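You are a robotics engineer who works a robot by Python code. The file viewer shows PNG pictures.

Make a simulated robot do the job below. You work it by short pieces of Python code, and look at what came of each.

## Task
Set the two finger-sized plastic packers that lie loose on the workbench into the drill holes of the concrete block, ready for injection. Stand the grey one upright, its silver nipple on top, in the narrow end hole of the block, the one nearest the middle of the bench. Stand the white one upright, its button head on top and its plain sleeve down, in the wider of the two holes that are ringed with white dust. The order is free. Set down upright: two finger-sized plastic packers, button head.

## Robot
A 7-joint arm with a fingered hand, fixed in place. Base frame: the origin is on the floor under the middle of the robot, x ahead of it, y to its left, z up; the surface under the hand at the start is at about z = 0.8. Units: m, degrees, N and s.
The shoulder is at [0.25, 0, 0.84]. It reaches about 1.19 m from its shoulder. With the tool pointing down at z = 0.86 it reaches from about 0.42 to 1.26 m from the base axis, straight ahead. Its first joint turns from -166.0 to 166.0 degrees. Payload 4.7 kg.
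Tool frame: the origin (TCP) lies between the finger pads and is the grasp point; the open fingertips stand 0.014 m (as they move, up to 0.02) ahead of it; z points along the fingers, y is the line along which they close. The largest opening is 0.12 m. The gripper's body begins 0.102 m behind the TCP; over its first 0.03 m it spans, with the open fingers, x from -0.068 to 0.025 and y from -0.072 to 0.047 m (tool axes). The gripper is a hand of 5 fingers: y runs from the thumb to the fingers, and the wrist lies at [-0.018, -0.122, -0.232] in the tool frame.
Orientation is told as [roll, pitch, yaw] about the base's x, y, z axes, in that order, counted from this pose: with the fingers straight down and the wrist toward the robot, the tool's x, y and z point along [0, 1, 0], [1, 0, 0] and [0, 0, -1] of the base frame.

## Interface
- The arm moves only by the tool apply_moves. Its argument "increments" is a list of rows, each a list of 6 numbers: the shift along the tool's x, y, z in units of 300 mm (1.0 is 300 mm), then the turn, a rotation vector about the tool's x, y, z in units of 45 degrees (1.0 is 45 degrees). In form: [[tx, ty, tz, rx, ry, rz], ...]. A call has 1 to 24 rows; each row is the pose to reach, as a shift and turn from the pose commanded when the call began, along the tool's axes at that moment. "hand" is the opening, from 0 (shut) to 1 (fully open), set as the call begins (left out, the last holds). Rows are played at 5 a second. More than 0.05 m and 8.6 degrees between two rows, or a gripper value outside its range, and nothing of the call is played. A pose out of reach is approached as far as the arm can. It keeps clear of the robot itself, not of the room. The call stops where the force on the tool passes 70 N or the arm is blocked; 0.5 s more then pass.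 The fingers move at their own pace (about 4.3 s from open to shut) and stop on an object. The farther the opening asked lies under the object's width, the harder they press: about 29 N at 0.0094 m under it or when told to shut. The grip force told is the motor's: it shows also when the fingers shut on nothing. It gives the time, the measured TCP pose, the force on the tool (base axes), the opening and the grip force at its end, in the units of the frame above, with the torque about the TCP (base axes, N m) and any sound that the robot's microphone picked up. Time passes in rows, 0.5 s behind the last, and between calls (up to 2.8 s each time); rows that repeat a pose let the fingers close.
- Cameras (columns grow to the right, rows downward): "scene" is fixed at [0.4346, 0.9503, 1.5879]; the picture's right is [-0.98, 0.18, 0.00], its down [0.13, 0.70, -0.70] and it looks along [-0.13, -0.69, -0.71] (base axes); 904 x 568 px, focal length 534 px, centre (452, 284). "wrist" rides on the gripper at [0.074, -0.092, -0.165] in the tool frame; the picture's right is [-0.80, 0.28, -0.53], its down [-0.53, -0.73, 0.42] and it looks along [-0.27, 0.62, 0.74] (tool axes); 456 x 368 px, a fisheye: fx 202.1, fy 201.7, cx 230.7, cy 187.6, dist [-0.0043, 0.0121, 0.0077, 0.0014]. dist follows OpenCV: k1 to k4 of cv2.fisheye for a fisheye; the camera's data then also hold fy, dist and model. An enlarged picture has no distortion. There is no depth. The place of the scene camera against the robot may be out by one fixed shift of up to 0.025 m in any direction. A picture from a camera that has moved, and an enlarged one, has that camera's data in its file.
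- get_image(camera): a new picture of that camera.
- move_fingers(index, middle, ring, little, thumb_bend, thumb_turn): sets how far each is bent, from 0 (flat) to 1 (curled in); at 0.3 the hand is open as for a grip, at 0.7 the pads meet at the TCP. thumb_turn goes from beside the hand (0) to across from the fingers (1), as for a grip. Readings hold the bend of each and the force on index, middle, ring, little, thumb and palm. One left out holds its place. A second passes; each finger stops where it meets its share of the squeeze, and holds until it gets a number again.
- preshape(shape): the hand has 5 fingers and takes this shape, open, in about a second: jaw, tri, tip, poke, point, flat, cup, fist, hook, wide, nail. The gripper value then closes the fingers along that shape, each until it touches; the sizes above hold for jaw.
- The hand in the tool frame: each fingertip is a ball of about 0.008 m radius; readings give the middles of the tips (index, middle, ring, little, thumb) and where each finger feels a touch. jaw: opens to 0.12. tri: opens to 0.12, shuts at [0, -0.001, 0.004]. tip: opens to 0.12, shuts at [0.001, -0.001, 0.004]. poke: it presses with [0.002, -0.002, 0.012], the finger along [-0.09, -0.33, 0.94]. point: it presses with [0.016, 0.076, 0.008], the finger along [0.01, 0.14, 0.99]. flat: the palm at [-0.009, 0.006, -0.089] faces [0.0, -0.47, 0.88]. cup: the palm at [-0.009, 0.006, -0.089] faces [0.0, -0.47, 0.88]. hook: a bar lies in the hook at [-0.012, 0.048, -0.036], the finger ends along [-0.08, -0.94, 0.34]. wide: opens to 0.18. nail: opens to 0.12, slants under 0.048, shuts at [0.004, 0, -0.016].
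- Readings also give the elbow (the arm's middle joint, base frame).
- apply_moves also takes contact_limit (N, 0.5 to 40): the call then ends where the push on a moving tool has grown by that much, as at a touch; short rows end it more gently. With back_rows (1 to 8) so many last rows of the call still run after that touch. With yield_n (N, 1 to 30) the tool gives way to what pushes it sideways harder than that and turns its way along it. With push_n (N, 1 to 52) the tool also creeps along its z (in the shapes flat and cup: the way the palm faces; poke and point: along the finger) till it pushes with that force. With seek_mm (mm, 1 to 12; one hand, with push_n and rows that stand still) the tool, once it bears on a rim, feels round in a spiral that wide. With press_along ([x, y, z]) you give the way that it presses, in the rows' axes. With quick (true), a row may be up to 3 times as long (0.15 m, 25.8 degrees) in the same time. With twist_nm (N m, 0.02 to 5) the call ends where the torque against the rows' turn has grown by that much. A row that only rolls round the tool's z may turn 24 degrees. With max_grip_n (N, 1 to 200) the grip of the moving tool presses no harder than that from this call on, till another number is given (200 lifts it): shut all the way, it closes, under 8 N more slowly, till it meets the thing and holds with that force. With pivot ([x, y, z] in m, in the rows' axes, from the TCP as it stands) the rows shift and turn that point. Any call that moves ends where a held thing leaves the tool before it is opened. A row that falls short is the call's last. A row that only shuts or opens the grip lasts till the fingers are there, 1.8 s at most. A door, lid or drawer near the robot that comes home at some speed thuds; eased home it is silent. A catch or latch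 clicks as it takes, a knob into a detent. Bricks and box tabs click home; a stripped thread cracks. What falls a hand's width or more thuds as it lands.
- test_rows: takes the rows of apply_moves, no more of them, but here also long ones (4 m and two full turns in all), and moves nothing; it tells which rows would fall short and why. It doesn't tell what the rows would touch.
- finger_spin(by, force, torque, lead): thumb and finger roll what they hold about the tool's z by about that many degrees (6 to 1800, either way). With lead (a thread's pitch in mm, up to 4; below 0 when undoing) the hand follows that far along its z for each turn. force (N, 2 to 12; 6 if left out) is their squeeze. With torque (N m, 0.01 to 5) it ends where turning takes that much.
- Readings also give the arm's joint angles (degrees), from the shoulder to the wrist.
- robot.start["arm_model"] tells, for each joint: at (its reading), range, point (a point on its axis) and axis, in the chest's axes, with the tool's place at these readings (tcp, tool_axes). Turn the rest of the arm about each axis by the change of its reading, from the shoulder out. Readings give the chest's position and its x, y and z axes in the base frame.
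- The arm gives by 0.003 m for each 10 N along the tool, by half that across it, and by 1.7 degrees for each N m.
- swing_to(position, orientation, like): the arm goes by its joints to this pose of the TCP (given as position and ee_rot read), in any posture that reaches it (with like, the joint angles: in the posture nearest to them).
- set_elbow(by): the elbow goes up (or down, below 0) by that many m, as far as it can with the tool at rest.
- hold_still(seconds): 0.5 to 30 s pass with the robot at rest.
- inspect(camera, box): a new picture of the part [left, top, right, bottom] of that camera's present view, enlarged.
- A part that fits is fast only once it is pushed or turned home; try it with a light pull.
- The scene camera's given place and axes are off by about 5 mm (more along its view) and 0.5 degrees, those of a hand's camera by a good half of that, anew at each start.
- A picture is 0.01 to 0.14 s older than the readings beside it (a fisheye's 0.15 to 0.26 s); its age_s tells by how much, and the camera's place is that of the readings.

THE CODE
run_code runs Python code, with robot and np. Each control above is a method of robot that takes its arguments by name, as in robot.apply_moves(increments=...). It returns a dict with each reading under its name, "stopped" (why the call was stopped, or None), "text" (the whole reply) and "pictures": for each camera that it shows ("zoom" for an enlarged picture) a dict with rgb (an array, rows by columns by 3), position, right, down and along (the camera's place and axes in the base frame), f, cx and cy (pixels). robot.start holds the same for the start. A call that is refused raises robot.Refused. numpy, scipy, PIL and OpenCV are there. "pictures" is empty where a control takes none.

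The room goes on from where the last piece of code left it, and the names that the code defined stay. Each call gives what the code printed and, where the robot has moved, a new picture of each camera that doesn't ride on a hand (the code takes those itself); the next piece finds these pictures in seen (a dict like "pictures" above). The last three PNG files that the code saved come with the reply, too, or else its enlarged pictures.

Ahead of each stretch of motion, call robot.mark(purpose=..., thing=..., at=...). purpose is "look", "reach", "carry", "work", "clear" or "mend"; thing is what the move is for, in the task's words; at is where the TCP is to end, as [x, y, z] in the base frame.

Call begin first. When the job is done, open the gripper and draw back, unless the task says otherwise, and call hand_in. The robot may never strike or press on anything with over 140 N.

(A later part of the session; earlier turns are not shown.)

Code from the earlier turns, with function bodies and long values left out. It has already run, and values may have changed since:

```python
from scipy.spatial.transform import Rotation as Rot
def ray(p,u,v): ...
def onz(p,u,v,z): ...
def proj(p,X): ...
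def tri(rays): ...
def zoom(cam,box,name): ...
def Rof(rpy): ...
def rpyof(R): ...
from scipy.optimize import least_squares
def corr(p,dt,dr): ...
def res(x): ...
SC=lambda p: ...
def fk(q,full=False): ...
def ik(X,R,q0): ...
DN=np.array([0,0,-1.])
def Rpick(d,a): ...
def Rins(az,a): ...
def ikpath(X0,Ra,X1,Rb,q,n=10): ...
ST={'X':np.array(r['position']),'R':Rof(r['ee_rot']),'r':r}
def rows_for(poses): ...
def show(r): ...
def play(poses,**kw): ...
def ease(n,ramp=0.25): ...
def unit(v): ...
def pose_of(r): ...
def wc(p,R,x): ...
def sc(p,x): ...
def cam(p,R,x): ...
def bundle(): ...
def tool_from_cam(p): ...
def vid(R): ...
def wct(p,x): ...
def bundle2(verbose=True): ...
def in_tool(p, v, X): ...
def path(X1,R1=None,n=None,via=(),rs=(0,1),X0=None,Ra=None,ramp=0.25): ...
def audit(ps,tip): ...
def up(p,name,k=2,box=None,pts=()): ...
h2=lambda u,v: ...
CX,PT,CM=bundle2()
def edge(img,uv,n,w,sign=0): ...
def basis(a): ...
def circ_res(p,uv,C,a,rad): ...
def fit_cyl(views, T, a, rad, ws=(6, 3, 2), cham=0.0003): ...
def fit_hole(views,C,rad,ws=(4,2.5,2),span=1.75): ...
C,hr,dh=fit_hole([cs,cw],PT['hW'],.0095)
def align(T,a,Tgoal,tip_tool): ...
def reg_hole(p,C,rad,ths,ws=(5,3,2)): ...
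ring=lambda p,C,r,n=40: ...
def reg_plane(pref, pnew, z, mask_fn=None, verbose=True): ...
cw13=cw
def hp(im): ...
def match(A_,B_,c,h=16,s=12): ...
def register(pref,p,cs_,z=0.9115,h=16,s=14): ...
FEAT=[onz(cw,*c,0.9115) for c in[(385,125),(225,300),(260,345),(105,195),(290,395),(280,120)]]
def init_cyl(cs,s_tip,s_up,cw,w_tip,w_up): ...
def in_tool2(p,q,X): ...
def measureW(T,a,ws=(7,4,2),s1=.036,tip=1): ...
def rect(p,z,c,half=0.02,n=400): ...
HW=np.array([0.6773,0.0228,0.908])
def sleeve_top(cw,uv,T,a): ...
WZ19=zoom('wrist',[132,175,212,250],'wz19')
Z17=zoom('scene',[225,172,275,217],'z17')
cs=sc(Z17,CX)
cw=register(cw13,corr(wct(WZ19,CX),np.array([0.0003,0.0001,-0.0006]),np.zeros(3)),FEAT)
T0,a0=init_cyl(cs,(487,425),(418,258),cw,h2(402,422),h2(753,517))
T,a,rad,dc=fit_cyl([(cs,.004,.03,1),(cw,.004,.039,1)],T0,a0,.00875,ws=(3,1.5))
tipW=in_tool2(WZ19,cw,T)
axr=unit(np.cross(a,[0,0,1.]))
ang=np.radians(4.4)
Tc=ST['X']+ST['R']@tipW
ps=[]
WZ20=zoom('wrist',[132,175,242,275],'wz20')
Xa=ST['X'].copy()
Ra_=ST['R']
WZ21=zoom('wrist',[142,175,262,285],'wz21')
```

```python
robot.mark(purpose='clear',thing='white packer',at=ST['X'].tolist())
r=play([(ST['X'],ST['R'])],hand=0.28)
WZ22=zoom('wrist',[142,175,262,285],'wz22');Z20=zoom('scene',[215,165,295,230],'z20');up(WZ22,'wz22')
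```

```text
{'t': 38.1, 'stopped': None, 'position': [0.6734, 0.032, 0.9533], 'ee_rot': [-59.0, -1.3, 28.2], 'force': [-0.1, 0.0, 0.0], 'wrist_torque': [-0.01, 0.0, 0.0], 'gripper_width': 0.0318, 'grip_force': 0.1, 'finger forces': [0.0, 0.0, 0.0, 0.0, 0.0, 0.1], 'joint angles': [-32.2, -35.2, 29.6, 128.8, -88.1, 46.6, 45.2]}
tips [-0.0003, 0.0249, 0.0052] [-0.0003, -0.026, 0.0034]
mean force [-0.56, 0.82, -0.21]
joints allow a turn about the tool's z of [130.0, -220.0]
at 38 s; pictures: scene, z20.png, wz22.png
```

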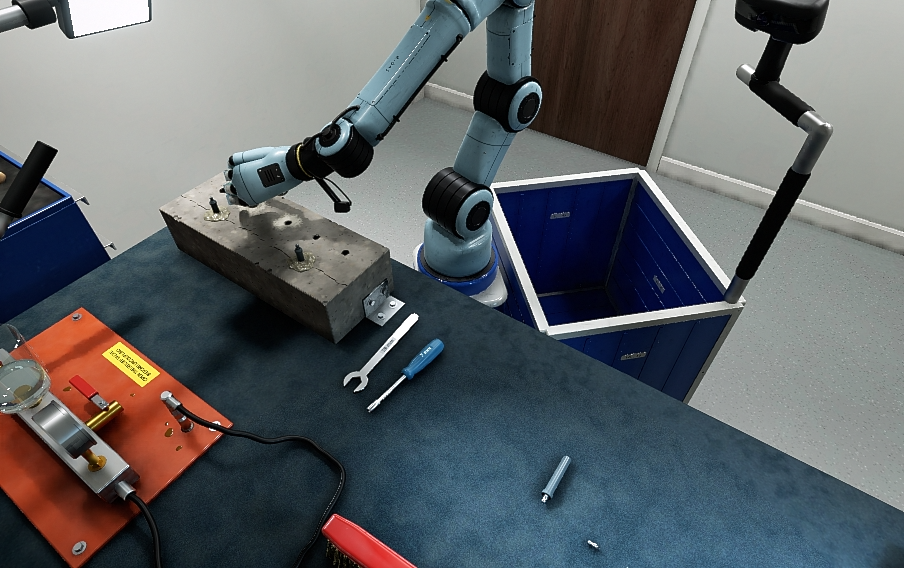

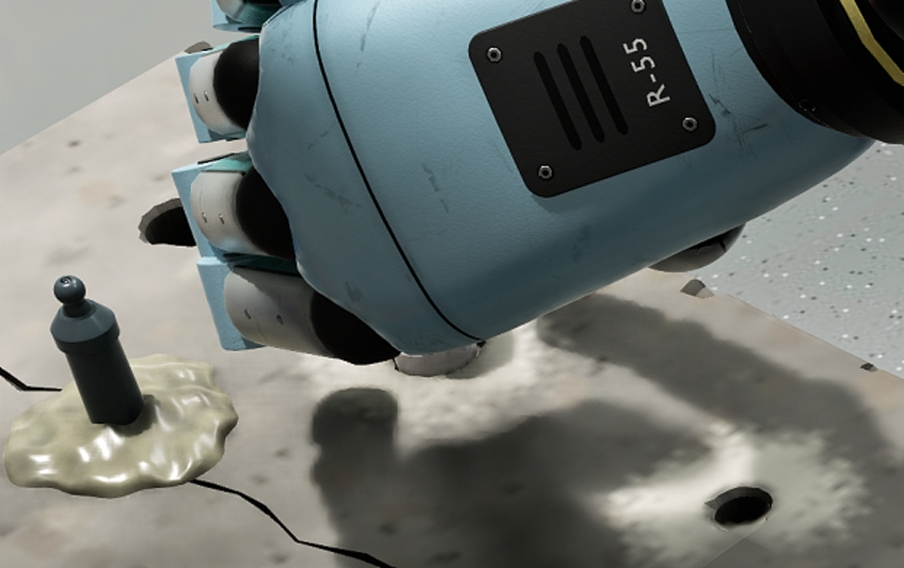

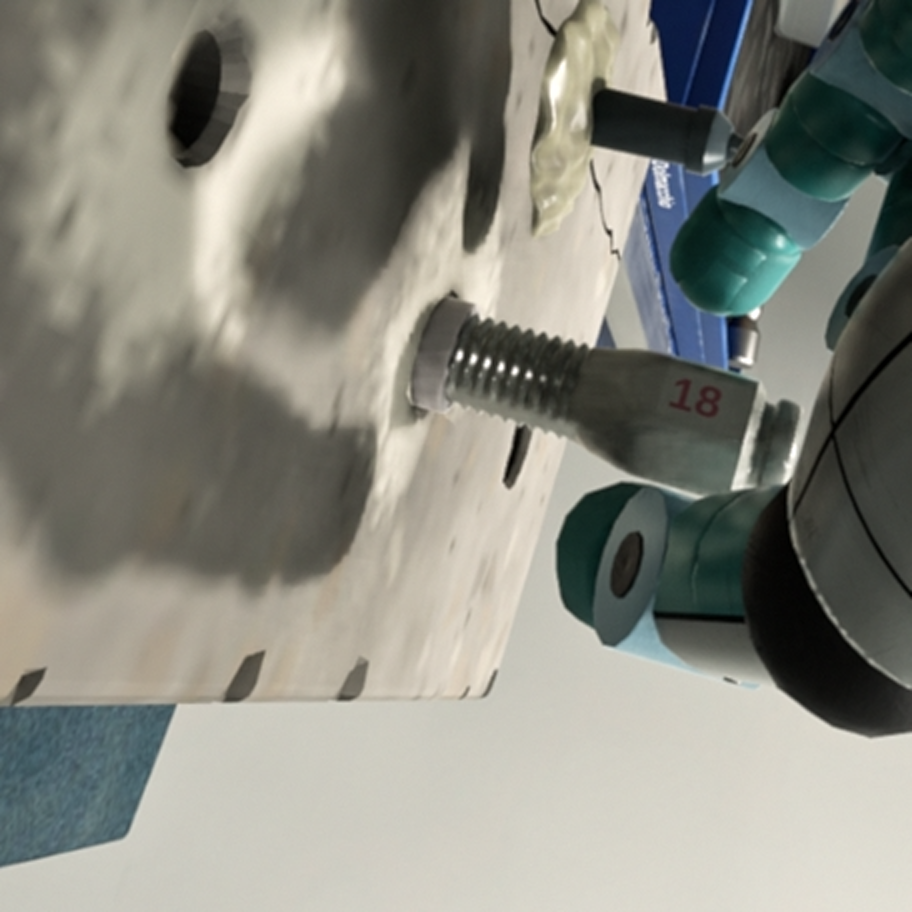

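```python
A_,B_=hp(WZ21['rgb']),hp(WZ22['rgb'])
for n,c,h in(('18',(348,199),9),('thread',(258,188),18),('sleeve',(222,178),14),('gp2',(320,62),16),('edge',(176,340),14),('h3',(104,48),20)):
    print(n,match(A_,B_,c,h,6))
print(WZ22['f'])
cw=corr(wct(WZ22,CX),np.array([0.0003,0.0005,-0.0006]),np.zeros(3))
print(tri([ray(cw,*h2(459,358)),(HW,np.array([0,0,1.]))]),tri([ray(cw,*h2(790,447)),(HW,np.array([0,0,1.]))]),proj(cw,HW+[0,0,.003])*2)
print(ST['R'],tool_from_cam(WZ22)[0],WZ22['position'])
```

```text
18 (array([-0.4375, -0.5625]), np.float32(0.95476794))
thread (array([-0.5625, -0.3125]), np.float32(0.95160985))
sleeve (array([-0.5625, -0.4375]), np.float32(0.8966333))
gp2 (array([-0.5625, -0.4375]), np.float32(1.0094543))
edge (array([-0.3125, -0.0625]), np.float32(1.0033789))
h3 (array([-0.5625, -0.1875]), np.float32(0.9956119))
668.0
(array([0.6774, 0.023 , 0.9157]), [np.float64(0.00022073338917559266), np.float64(0.00022073338917540138)]) (array([0.6773, 0.0228, 0.971 ]), [np.float64(4.821991198929251e-05), np.float64(4.821991198929326e-05)]) [430.4391 353.0264]
[[-0.2283  0.8811  0.4142]
 [ 0.4637  0.4724 -0.7495]
 [-0.8561  0.0209 -0.5164]] [0.6728 0.0315 0.9557] [0.5066 0.1465 0.9745]
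at 38 s; pictures: none, as the robot has not moved
```

```python
print(PT['gn'],PT['ge'])
axG=unit(PT['gn']-PT['ge']);dG=unit([-axG[0],-axG[1],0])
RG0=Rpick(dG,25)
# roll about the packer's axis so that the index comes as low as the thumb
for sg in(1,-1):
    RG=Rot.from_rotvec(dG*np.radians(5)*sg).as_matrix()@RG0
    if RG[2,1]<0:break
gG=PT['ge']+axG*0.053;print(gG,rpyof(RG))
midG=np.array([0,-0.0012,0.006])
XG=gG-RG@midG;XG[2]=0.833
ps=path(XG,RG,24,via=[[0.635,0.10,1.09],[0.26,0.62,1.05]],rs=(0.03,0.95),ramp=0.2)
audit(ps,np.array([0.022,0.045,-0.06]))
```

```text
[0.254  0.6673 0.8088] [0.1992 0.6114 0.8065]
[0.2363 0.6492 0.808 ] [ 25.       5.     135.5541]
[0.672 0.034 0.957] tip [0.682 0.111 0.97 ] cam [0.506 0.149 0.977] [-32. -35.  29. 129. -87.  47.  44.] 0.0 0.005 0.0
[0.668 0.042 0.968] tip [0.677 0.118 0.981] cam [0.501 0.156 0.988] [-34. -35.  28. 128. -85.  48.  42.] 0.0 0.014 0.0
[0.658 0.057 0.983] tip [0.666 0.133 0.996] cam [0.489 0.166 1.009] [-37. -35.  25. 128. -79.  49.  36.] 0.0 0.023 2.6
[0.642 0.08  0.998] tip [0.647 0.157 1.011] cam [0.469 0.18  1.036] [-40. -34.  21. 127. -71.  50.  27.] 0.0 0.032 5.2
[0.62  0.113 1.012] tip [0.62  0.19  1.025] cam [0.444 0.198 1.066] [-45. -34.  18. 126. -62.  52.  18.] 0.0 0.041 6.7
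[0.596 0.148 1.022] tip [0.59  0.225 1.036] cam [0.419 0.219 1.092] [-50. -32.  15. 123. -53.  55.  10.] 0.0 0.044 7.1
[0.571 0.184 1.028] tip [0.56  0.26  1.043] cam [0.396 0.24  1.116] [-55. -30.  14. 121. -45.  57.   4.] 0.0 0.044 7.1
[0.545 0.22  1.031] tip [0.53  0.295 1.049] cam [0.376 0.261 1.135] [-58. -28.  12. 118. -38.  59.  -1.] 0.0 0.044 7.1
[0.52  0.256 1.033] tip [0.501 0.329 1.052] cam [0.358 0.283 1.152] [-62. -26.  12. 115. -32.  61.  -5.] 0.0 0.044 7.1
[0.494 0.292 1.032] tip [0.471 0.364 1.054] cam [0.343 0.305 1.166] [-65. -23.  11. 113. -25.  61.  -9.] 0.0 0.044 7.1
[0.469 0.328 1.029] tip [0.442 0.398 1.054] cam [0.33  0.328 1.177] [-67. -20.  11. 110. -18.  62. -14.] 0.0 0.044 7.1
[0.443 0.364 1.025] tip [0.413 0.431 1.053] cam [0.319 0.352 1.185] [-69. -17.  10. 107. -12.  62. -18.] 0.0 0.044 7.1
[0.418 0.4   1.018] tip [0.385 0.464 1.049] cam [0.31  0.377 1.189] [-70. -13.  10. 104.  -5.  63. -23.] 0.0 0.044 7.1
[0.392 0.435 1.01 ] tip [0.358 0.496 1.045] cam [0.304 0.403 1.189] [-72. -10.  11. 102.   1.  63. -28.] 0.0 0.044 7.1
[0.367 0.47  0.999] tip [0.332 0.528 1.038] cam [0.299 0.431 1.186] [-73.  -6.  11.  99.   8.  63. -33.] 0.0 0.044 7.1
[0.343 0.505 0.986] tip [0.306 0.559 1.028] cam [0.295 0.459 1.178] [-74.  -2.  11.  96.  15.  64. -38.] 0.0 0.044 7.1
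[0.319 0.538 0.97 ] tip [0.282 0.589 1.016] cam [0.293 0.488 1.165] [-75.   2.  12.  93.  21.  64. -44.] 0.0 0.044 7.1
[0.296 0.571 0.95 ] tip [0.259 0.618 1.   ] cam [0.292 0.517 1.146] [-76.   7.  13.  90.  27.  65. -50.] 0.0 0.044 7.1
[0.274 0.601 0.926] tip [0.239 0.645 0.98 ] cam [0.293 0.547 1.121] [-76.  12.  14.  86.  33.  67. -56.] 0.0 0.044 7.1
[0.256 0.625 0.898] tip [0.223 0.667 0.955] cam [0.297 0.572 1.09 ] [-77.  17.  14.  83.  39.  69. -62.] 0.0 0.041 6.7
[0.245 0.641 0.872] tip [0.213 0.68  0.931] cam [0.301 0.589 1.06 ] [-77.  20.  15.  81.  42.  70. -67.] 0.0 0.032 5.0
[0.24  0.648 0.851] tip [0.207 0.688 0.91 ] cam [0.296 0.597 1.039] [-78.  22.  16.  81.  43.  68. -68.] 0.0 0.023 0.0
[0.237 0.651 0.838] tip [0.205 0.691 0.897] cam [0.293 0.6   1.026] [-78.  22.  17.  81.  43.  67. -68.] 0.0 0.014 0.0
[0.237 0.652 0.833] tip [0.205 0.691 0.893] cam [0.293 0.601 1.021] [-78.  23.  17.  81.  44.  67. -69.] 0.0 0.005 0.0
every row is in reach
fingertips at the last pose, as now bent (base frame): [[0.22, 0.667, 0.824], [0.262, 0.674, 0.878], [0.279, 0.688, 0.878], [0.292, 0.699, 0.881], [0.256, 0.632, 0.829]]
at 38 s; pictures: scene
```

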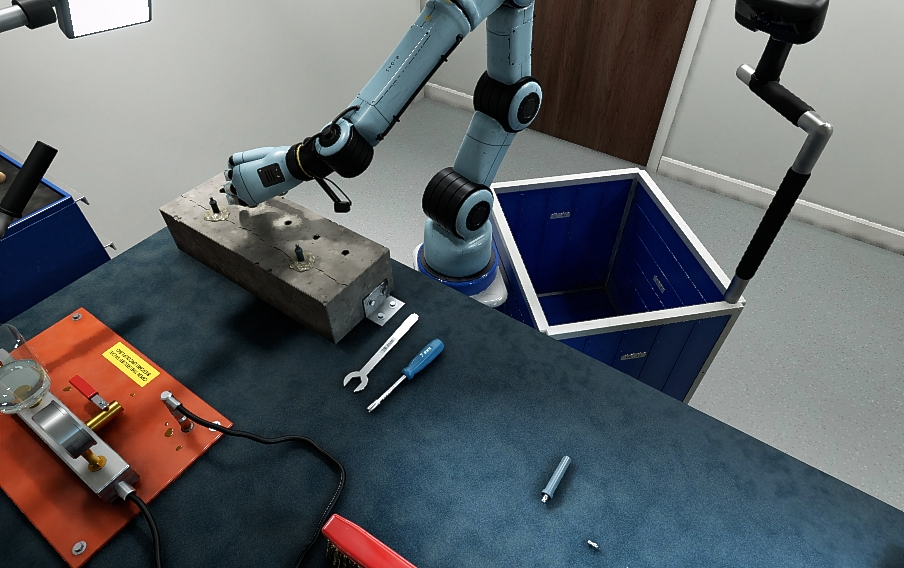

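```python
Xc=ST['X']+np.array([-0.019,0.035,0.04])
robot.mark(purpose='clear',thing='white packer',at=Xc.tolist())
r=play(path(Xc,None,4))
robot.mark(purpose='reach',thing='grey packer',at=[float(XG[0]),float(XG[1]),0.814])
r=play(path(XG,RG,23,via=[[0.60,0.15,1.07],[0.25,0.635,1.03]],rs=(0.0,0.95),ramp=0.22),hand=0.15);r20=r
WZ23=zoom('wrist',[160,185,260,285],'wz23');up(WZ23,'wz23')
ZWd=zoom('scene',[215,160,295,230],'zwd')
print(tool_from_cam(WZ23)[0],ST['X'])
q=wct(WZ23,CX);print(proj(q,PT['gn'])*2,proj(q,PT['ge'])*2)
```

```text
{'t': 39.4, 'stopped': None, 'position': [0.6557, 0.0663, 0.9949], 'ee_rot': [-59.0, -1.3, 28.2], 'force': [-0.6, 0.7, 1.0], 'wrist_torque': [0.0, 0.01, 0.05], 'gripper_width': 0.0318, 'grip_force': 0.0, 'finger forces': [0.0, 0.1, 0.1, 0.0, 0.0, 0.0], 'joint angles': [-40.4, -34.4, 25.3, 126.6, -79.9, 54.2, 38.9]}
tips [-0.0003, 0.0249, 0.0052] [-0.0003, -0.026, 0.0034]
joints allow a turn about the tool's z of [120.0, -210.0]
{'t': 44.4, 'stopped': None, 'position': [0.2398, 0.6523, 0.8314], 'ee_rot': [24.8, 5.2, 135.6], 'force': [-0.6, -0.6, 0.3], 'wrist_torque': [0.0, 0.0, -0.03], 'gripper_width': 0.0167, 'grip_force': 0.1, 'finger forces': [0.0, 0.0, 0.0, 0.0, 0.0, 0.0], 'joint angles': [-77.7, 21.8, 18.3, 80.0, 43.2, 67.0, -68.6]}
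tips [-0.0002, 0.0177, 0.0048] [-0.0007, -0.0186, 0.0038]
joints allow a turn about the tool's z of [170.0, -70.0]
[0.2412 0.6532 0.8315] [0.2369 0.6522 0.833 ]
[775.6346 443.2639] [245.2843 270.0138]
at 44 s; pictures: scene, wz23.png, zwd.png
```

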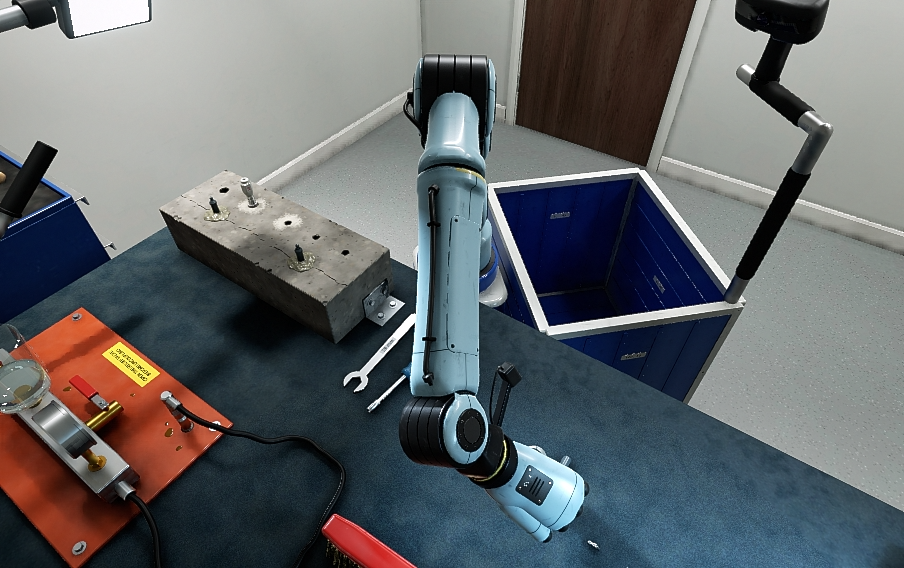

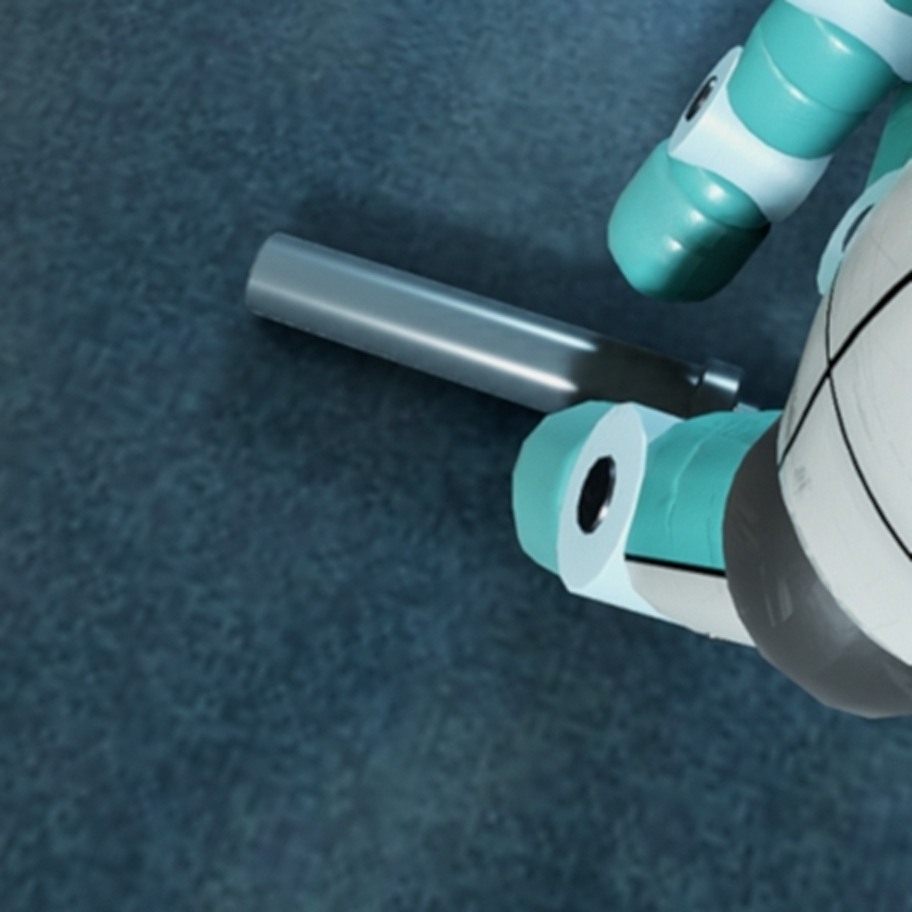

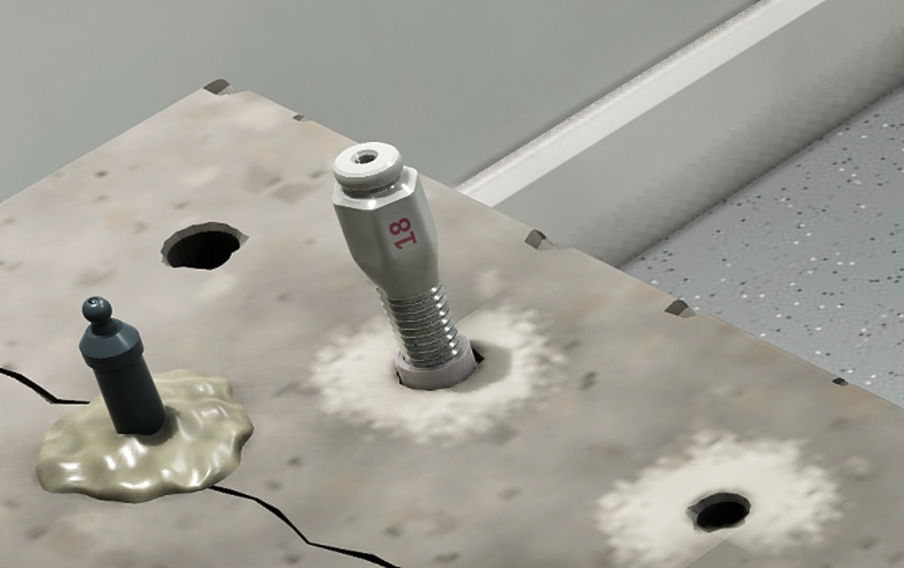

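```python
q=wct(WZ23,CX);Xt,Rt=tool_from_cam(WZ23)
e0=onz(q,*h2(265,274),0.8058);e1=onz(q,*h2(558,366),0.8068);e2=onz(q,*h2(691,407),0.8073)
print(e0,e1,e2,unit(e1-e0),np.linalg.norm(e2-e0))
gG=e0+unit(e1-e0)*0.050
dl=gG-(Xt+Rt@np.array([0,-0.0005,0.006]));lat=np.cross(DN,dG)
print(dl,'along',dl@dG,'lat',dl@lat,lat)
for t in([-0.0061,-0.021,0.0148],r20['fingertips'][0],r20['fingertips'][4]):print(Xt+Rt@t)
ZG=zoom('scene',[322,230,368,268],'zg')
```

```text
[0.2005 0.6137 0.8058] [0.2307 0.6454 0.8068] [0.2441 0.6595 0.8073] [0.6901 0.7233 0.0228] 0.06323168738999917
[-0.0051 -0.0008 -0.0192] along 0.004176487641842873 lat 0.0030458967982760037 [-0.7139  0.7002  0.    ]
[0.2566 0.6371 0.8174]
[0.2276 0.664  0.8255]
[0.2539 0.6393 0.8294]
at 44 s; pictures: zg.png
```

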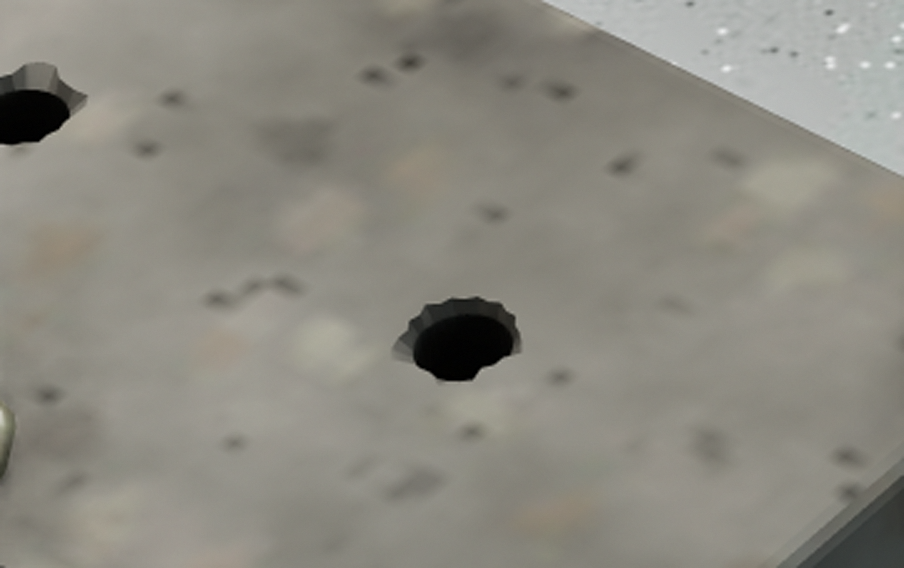

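```python
X0_=ST['X'].copy();sh=np.array([-0.0043,-0.0004,0])
ps=[(X0_+sh*f-[0,0,d],RG) for d,f in zip((0.002,0.006,0.010,0.013,0.015,0.0165,0.018,0.0195,0.021,0.0225),(0.5,0.9,1,1,1,1,1,1,1,1))]
r=play(ps,contact_limit=2.5);r21=r
WZ24=zoom('wrist',[160,185,260,285],'wz24');up(WZ24,'wz24');print(tool_from_cam(WZ24)[0])
```

```text
{'t': 46.3, 'stopped': "stopped in row 7: the force on the tool changed by as much as was asked; the commanded pose now lies on the row's line, as far along as the tool got", 'position': [0.2335, 0.6503, 0.8153], 'ee_rot': [24.7, 5.0, 135.5], 'force': [-0.7, 0.1, 0.8], 'wrist_torque': [0.0, 0.01, -0.01], 'gripper_width': 0.0181, 'grip_force': 0.0, 'finger forces': [0.6, 0.0, 0.1, 0.1, 0.0, 0.0], 'joint angles': [-78.2, 21.9, 19.2, 80.7, 43.9, 65.4, -69.5]}
tips [0.0009, 0.0162, 0.0054] [-0.0007, -0.0186, 0.0038]
touch [[-0.0058, 0.0183, 0.0129], None, None, None, None]
joints allow a turn about the tool's z of [170.0, -80.0]
stopped in row 7 the force on the tool changed by as much as was asked; the commanded pose now lies on the row's line, as far along as the tool got
[0.2354 0.6518 0.8156]
at 46 s; pictures: scene, wz24.png
```

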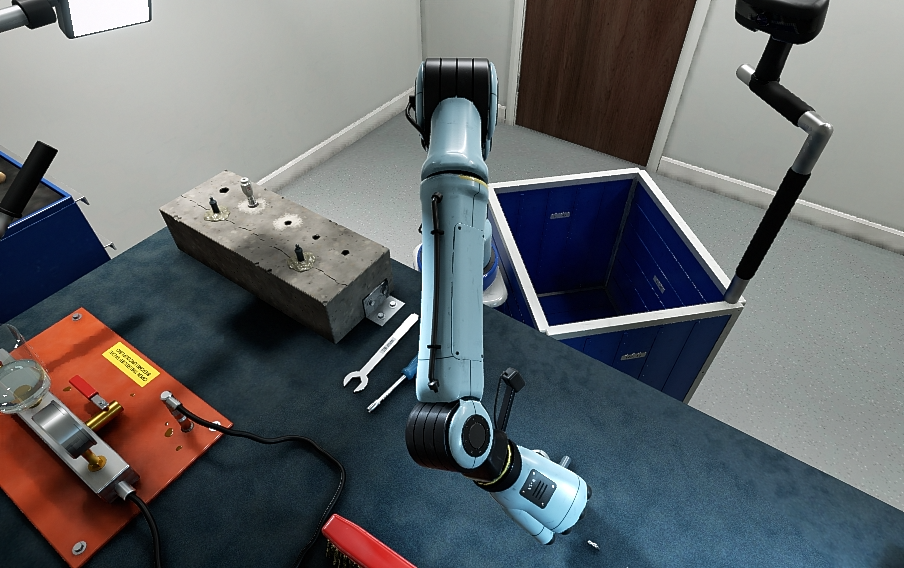

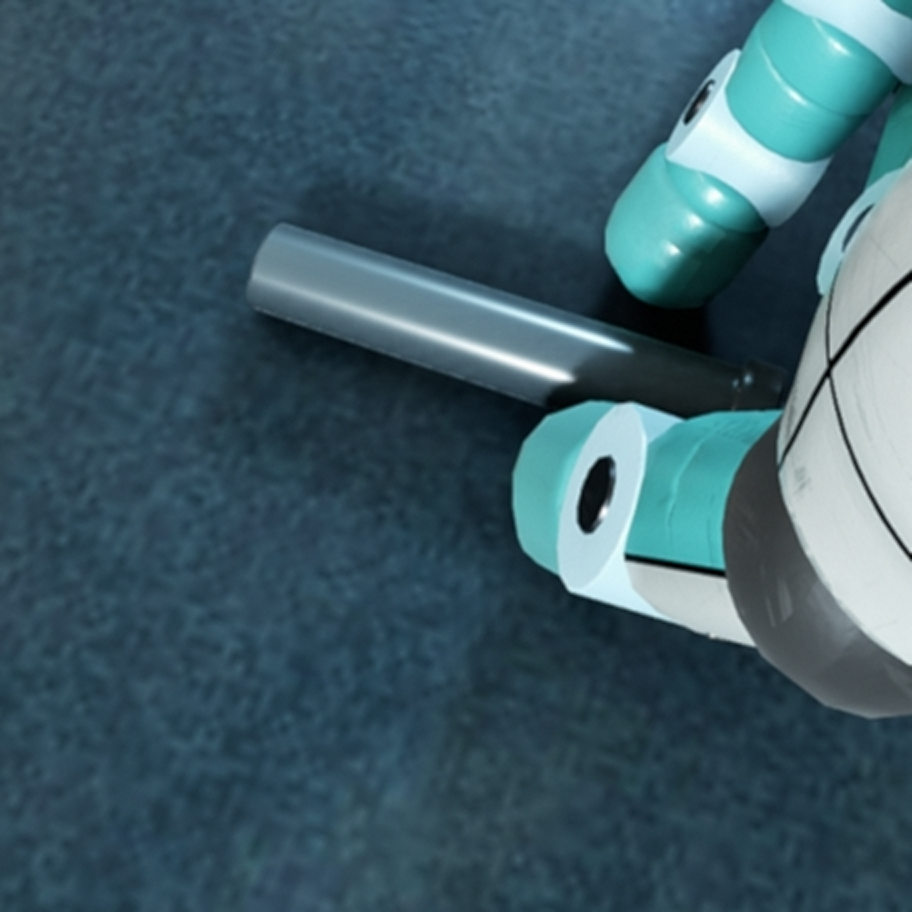

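```python
X0_=ST['X'].copy();Rg=ST['R']
r=play([(X0_-[0,0,d],Rg) for d in(0.0003,0.0007,0.0011,0.0013,0.0013,0.0013)],hand=0.0,max_grip_n=8)
WZ25=zoom('wrist',[160,185,260,285],'wz25');up(WZ25,'wz25');print(tool_from_cam(WZ25)[0])
```

```text
{'t': 48.7, 'stopped': None, 'position': [0.234, 0.6514, 0.8157], 'ee_rot': [24.7, 5.0, 135.5], 'force': [0.0, 0.6, 3.1], 'wrist_torque': [-0.03, 0.02, 0.0], 'gripper_width': 0.0079, 'grip_force': 8.0, 'finger forces': [6.6, 0.1, 0.1, 0.0, 7.1, 0.0], 'joint angles': [-78.1, 22.0, 19.2, 80.7, 43.9, 65.4, -69.6]}
tips [0.0006, 0.0123, 0.0046] [0.0009, -0.0115, 0.0031]
mean force [0.13, 0.02, 2.26]
touch [[0.0005, 0.0072, 0.0069], None, None, None, [-0.0007, -0.0046, 0.0053]]
joints allow a turn about the tool's z of [170.0, -80.0]
[0.2361 0.6522 0.8157]
at 49 s; pictures: scene, wz25.png
```

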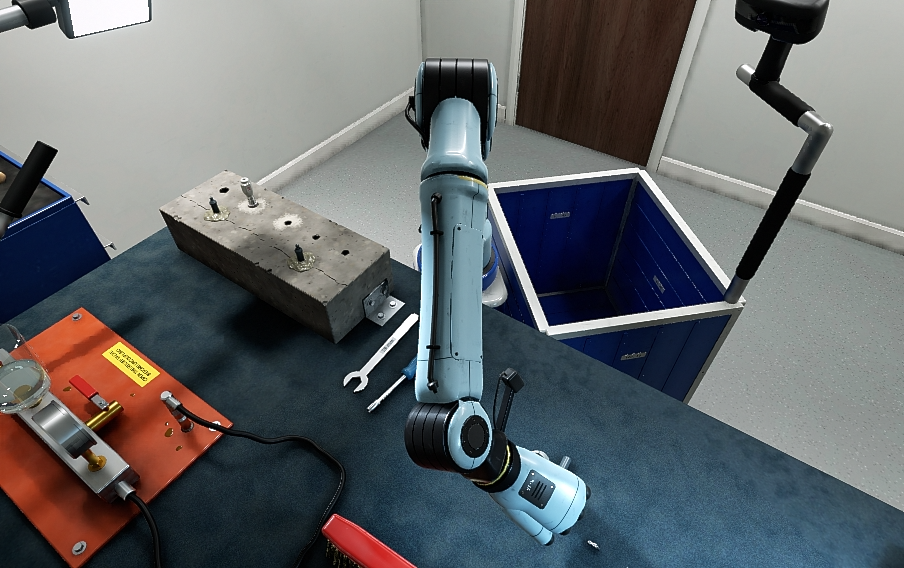

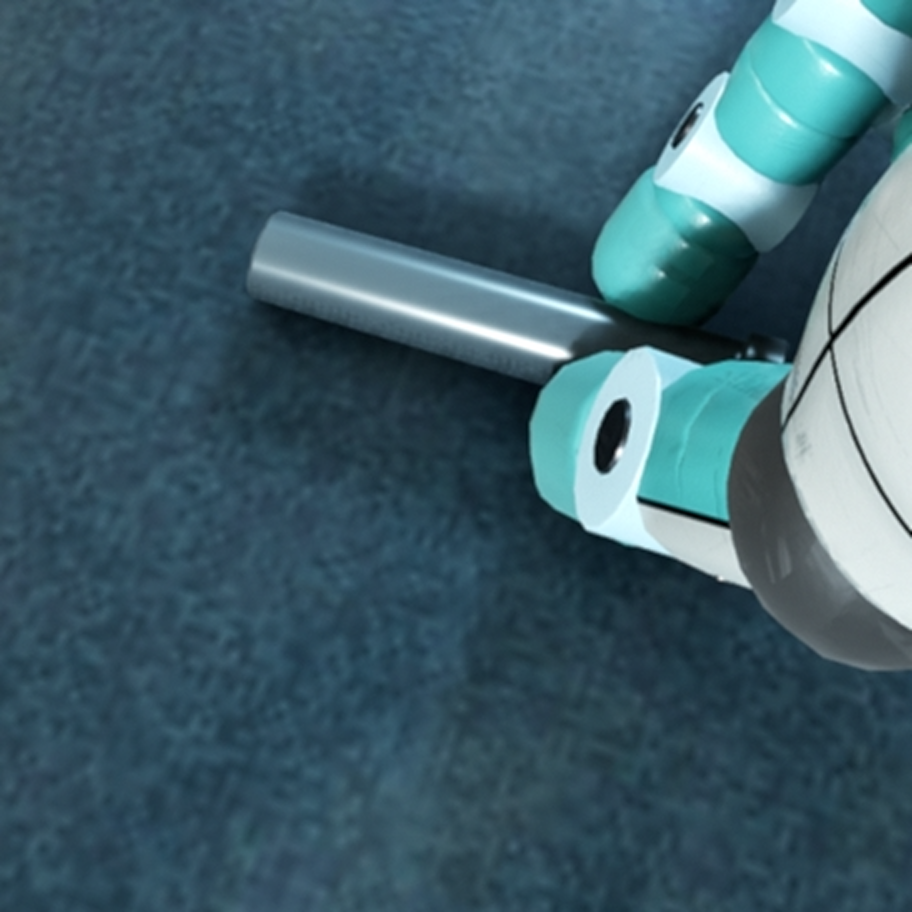

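```python
robot.mark(purpose='carry',thing='grey packer',at=[0.497,0.207,0.94])
r=play(path(ST['X']+[0,0,0.02],None,5))
WZ26=zoom('wrist',[160,185,260,285],'wz26');up(WZ26,'wz26');print(tool_from_cam(WZ26)[0])
sg=sc(ZG,CX)
C0=onz(sg,463,350,0.908);print(C0)
q,dd=reg_hole(sg,C0,0.0063,np.linspace(-1.5,1.5,25))
o=least_squares(lambda x:[circ_res(sg,uv,np.array([x[0],x[1],0.908]),np.array([0,0,1.]),x[2]) for uv in dd],[C0[0],C0[1],.0063],x_scale=.001);print(o.x,np.abs(o.fun).max())
HG=np.array([o.x[0],o.x[1],0.908]);hg=o.x[2]
```

```text
{'t': 50.2, 'stopped': 'stopped in row 5: the held thing left the tool; the commanded pose is now the measured one', 'position': [0.2337, 0.6515, 0.834], 'ee_rot': [24.7, 5.2, 135.5], 'force': [-0.9, 0.5, -0.1], 'wrist_torque': [0.01, -0.02, -0.01], 'gripper_width': 0.0047, 'grip_force': 0.0, 'finger forces': [0.0, 0.0, 0.1, 0.1, 0.0, 0.0], 'joint angles': [-78.3, 21.4, 18.4, 80.1, 43.3, 66.8, -68.0]}
tips [0.0018, 0.0101, 0.0046] [0.0001, -0.0104, 0.0029]
joints allow a turn about the tool's z of [170.0, -70.0]
stopped in row 5 the held thing left the tool; the commanded pose is now the measured one
[0.2335 0.6515 0.8355]
[0.4994 0.201  0.908 ]
cam shift [-0.0001  0.0001 -0.0001] 0.3170092276865182
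[0.4995 0.2005 0.0061] 0.5988572483687041
at 50 s; pictures: scene, wz26.png
```

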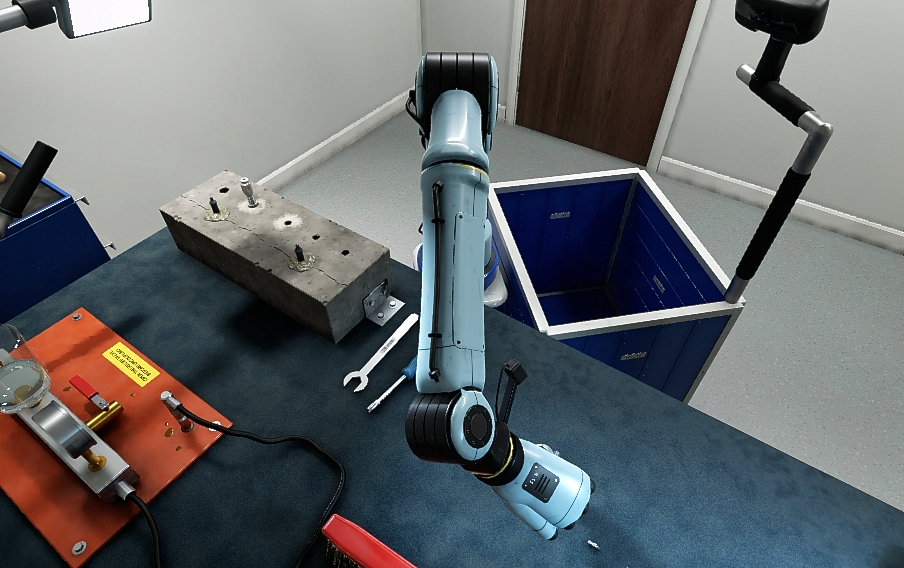

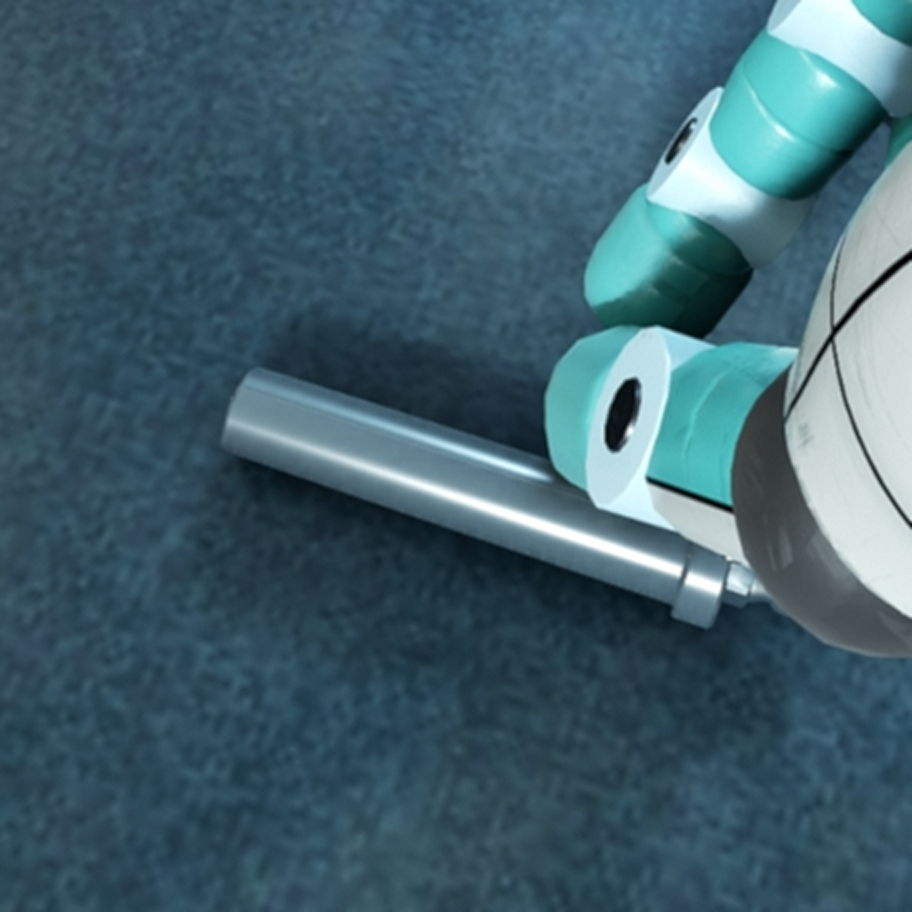

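```python
WZ27=zoom('wrist',[160,195,260,295],'wz27');up(WZ27,'wz27')
robot.mark(purpose='mend',thing='grey packer',at=[0.243,0.641,0.80])
r=robot.preshape(shape='nail');print(r['text'])
```

```text
t: 51.4
position: [0.2337, 0.6516, 0.8339]
ee_rot: [24.8, 5.1, 135.6]
force: [-1.1, 0.2, 0.7]
wrist_torque: [-0.03, 0.0, 0.01]
gripper_width: 0.1103
grip_force: 0.1
shape: nail
bend: [0.33, 0.93, 0.95, 0.96, 0.33, 0.98]
finger forces: [0.1, 0.0, 0.0, 0.1, 0.0, 0.0]
fingertips: [[-0.0001, 0.0631, 0.0052], [-0.0099, -0.0042, -0.0564], [-0.0285, -0.0091, -0.0659], [-0.043, -0.0104, -0.0737], [-0.0003, -0.0657, 0.0027]]
joint angles: [-78.3, 21.4, 18.4, 80.1, 43.3, 66.8, -68.0]
elbow: [0.3094, 0.271, 1.2277]
chest position: [0.2494, 0.0004, 0.8401]
chest axes: [[1.0, 0.0, -0.0001], [0.0, 1.0, -0.0002], [0.0001, 0.0002, 1.0]]
at 51 s; pictures: scene, wz27.png
```

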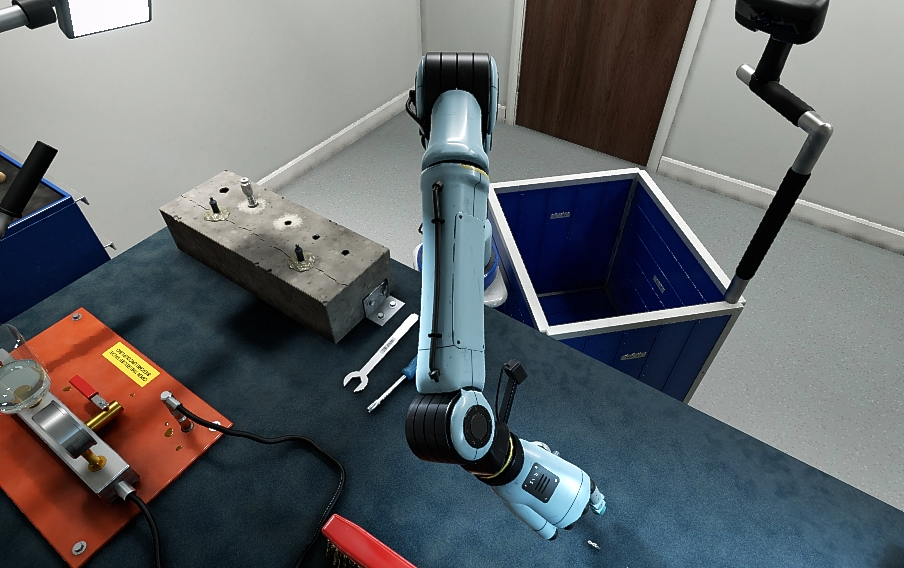

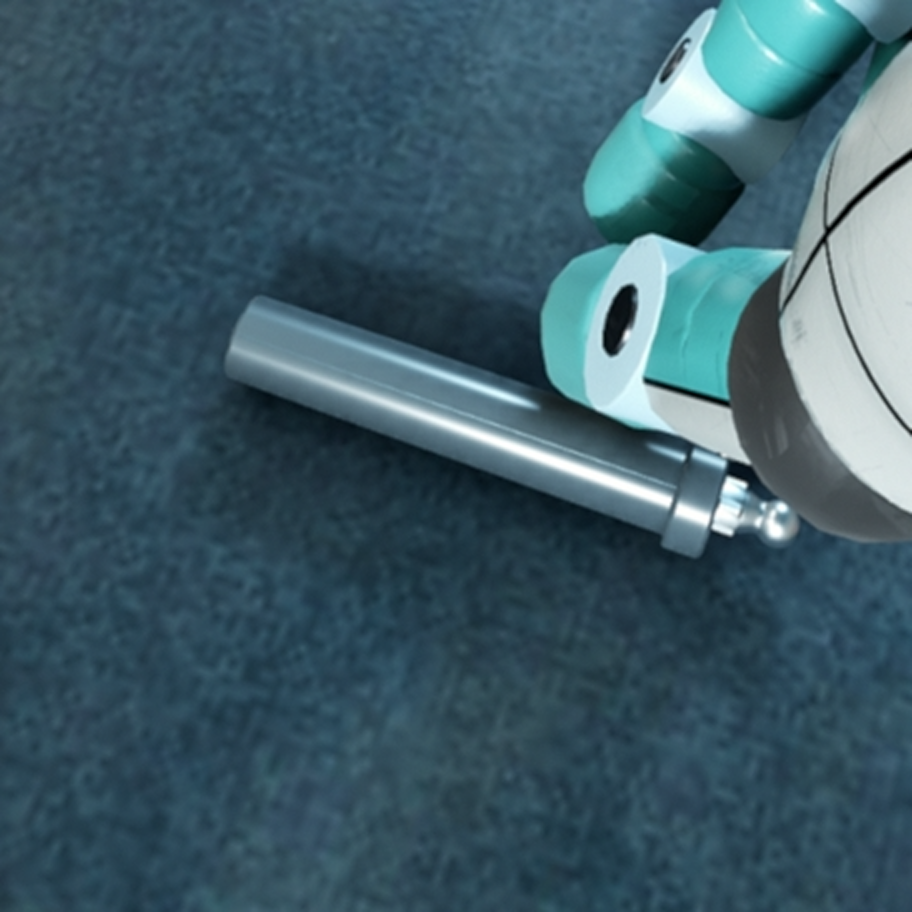

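```python
WZ28=zoom('wrist',[160,195,260,295],'wz28')
print('moved since',match(hp(WZ27['rgb']),hp(WZ28['rgb']),(130,172),26,40),match(hp(WZ27['rgb']),hp(WZ28['rgb']),(365,262),26,40))
q=wct(WZ27,CX)
e0=onz(q,*h2(245,336),0.8058);e2=onz(q,*h2(777,523),0.8076);print(e0,e2,np.linalg.norm(e2-e0))
axG=unit(e2-e0);dG=unit([-axG[0],-axG[1],0]);RG=Rpick(dG,12);gG=e0+axG*0.050
XG=gG-RG@np.array([0.003,0,-0.010]);XG[2]=0.832
r=play(path(XG,RG,16),hand=0.185);r22=r;print(r['fingertips'],r['bend'])
WZ29=zoom('wrist',[160,185,270,295],'wz29');up(WZ29,'wz29');print(tool_from_cam(WZ29)[0])
Z21=zoom('scene',[510,440,630,560],'z21')
```

```text
moved since (array([-1.3125,  2.4375]), np.float32(0.97551906)) (array([18.3125, 38.6875]), np.float32(0.27865916))
[0.2108 0.6007 0.8058] [0.2666 0.6561 0.8076] 0.07868242687265008
{'t': 57.1, 'stopped': None, 'position': [0.2461, 0.6365, 0.833], 'ee_rot': [12.2, -0.2, 134.9], 'force': [0.5, -0.3, -0.2], 'wrist_torque': [0.03, 0.0, 0.0], 'gripper_width': 0.0218, 'grip_force': 0.1, 'finger forces': [0.1, 0.2, 0.1, 0.0, 0.0, 0.0], 'joint angles': [-77.7, 12.0, 22.6, 88.3, 47.4, 54.6, -80.8]}
tips [0.003, 0.0201, -0.0143] [0.0035, -0.0211, -0.0172]
joints allow a turn about the tool's z of [50.0, -120.0]
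[[0.003, 0.0201, -0.0143], [-0.0103, -0.0056, -0.0566], [-0.03, -0.008, -0.0651], [-0.0432, -0.0099, -0.0727], [0.0035, -0.0211, -0.0172]] [0.72, 0.93, 0.95, 0.96, 0.48, 1.0]
[0.2474 0.637  0.8329]
at 57 s; pictures: scene, wz28.png, wz29.png, z21.png
```

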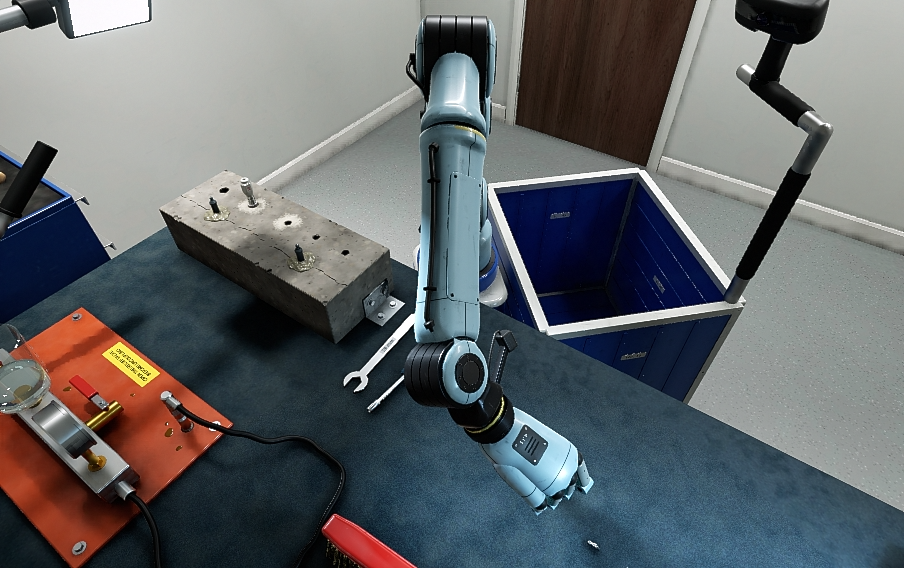

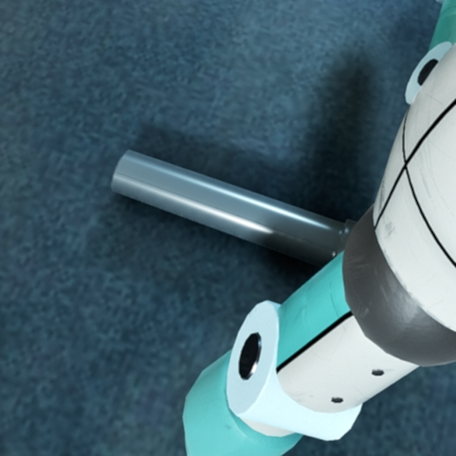

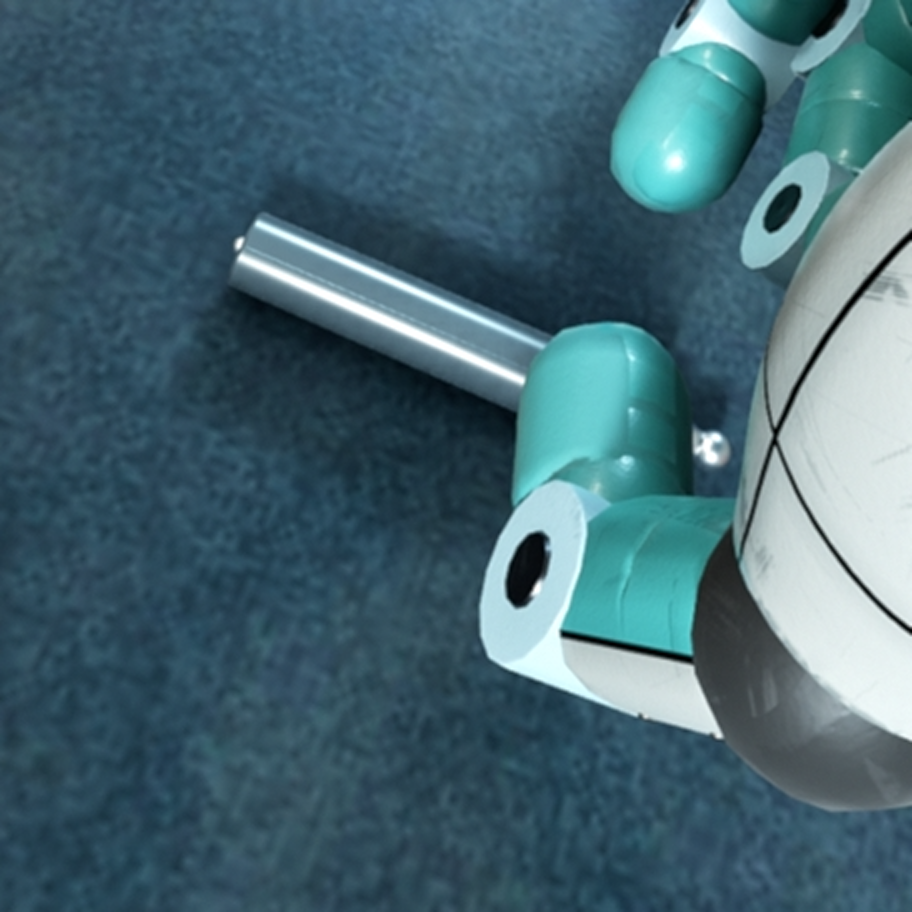

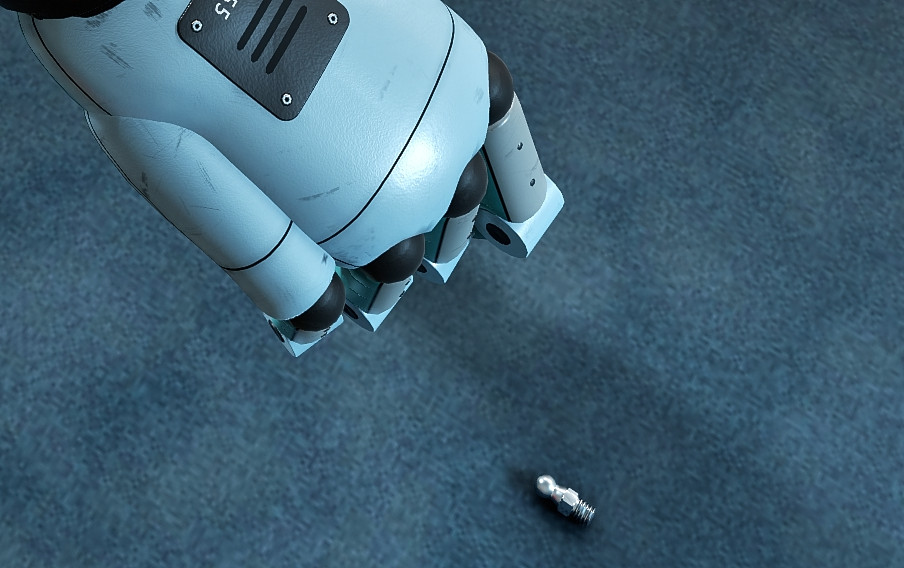

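```python
q=wct(WZ29,CX);Xt,Rt=tool_from_cam(WZ29)
e0=onz(q,*h2(246,249),0.8058);e2=onz(q,*h2(712,447),0.8076);print(e0,e2,np.linalg.norm(e2-e0),unit(e2-e0),dG)
gG=e0+unit(e2-e0)*0.051
dl=gG-(Xt+Rt@np.array([0.0033,-0.0005,-0.013]));print(dl)
dG=unit([e0[0]-e2[0],e0[1]-e2[1],0]);RG=Rpick(dG,12)
X0_=ST['X']+[dl[0],dl[1],0]
r=play(path(np.array([X0_[0],X0_[1],0.809]),RG,5))
WZ30=zoom('wrist',[160,180,270,290],'wz30');up(WZ30,'wz30');print(tool_from_cam(WZ30)[0])
```

```text
[0.2138 0.6008 0.8058] [0.2688 0.6569 0.8076] 0.07859986163623134 [0.7002 0.7136 0.0229] [-0.7092 -0.705   0.    ]
[ 0.0021  0.0009 -0.0393]
{'t': 58.5, 'stopped': None, 'position': [0.2483, 0.6367, 0.8106], 'ee_rot': [12.2, -0.3, 135.5], 'force': [0.8, -1.3, -0.2], 'wrist_torque': [-0.02, 0.01, 0.01], 'gripper_width': 0.0218, 'grip_force': 0.1, 'finger forces': [0.1, 0.1, 0.0, 0.0, 0.0, 0.1], 'joint angles': [-77.5, 12.9, 23.8, 88.4, 48.4, 53.6, -83.3]}
tips [0.003, 0.0201, -0.0143] [0.0035, -0.0211, -0.0172]
joints allow a turn about the tool's z of [50.0, -120.0]
[0.2494 0.6381 0.8117]
at 59 s; pictures: scene, wz30.png
```

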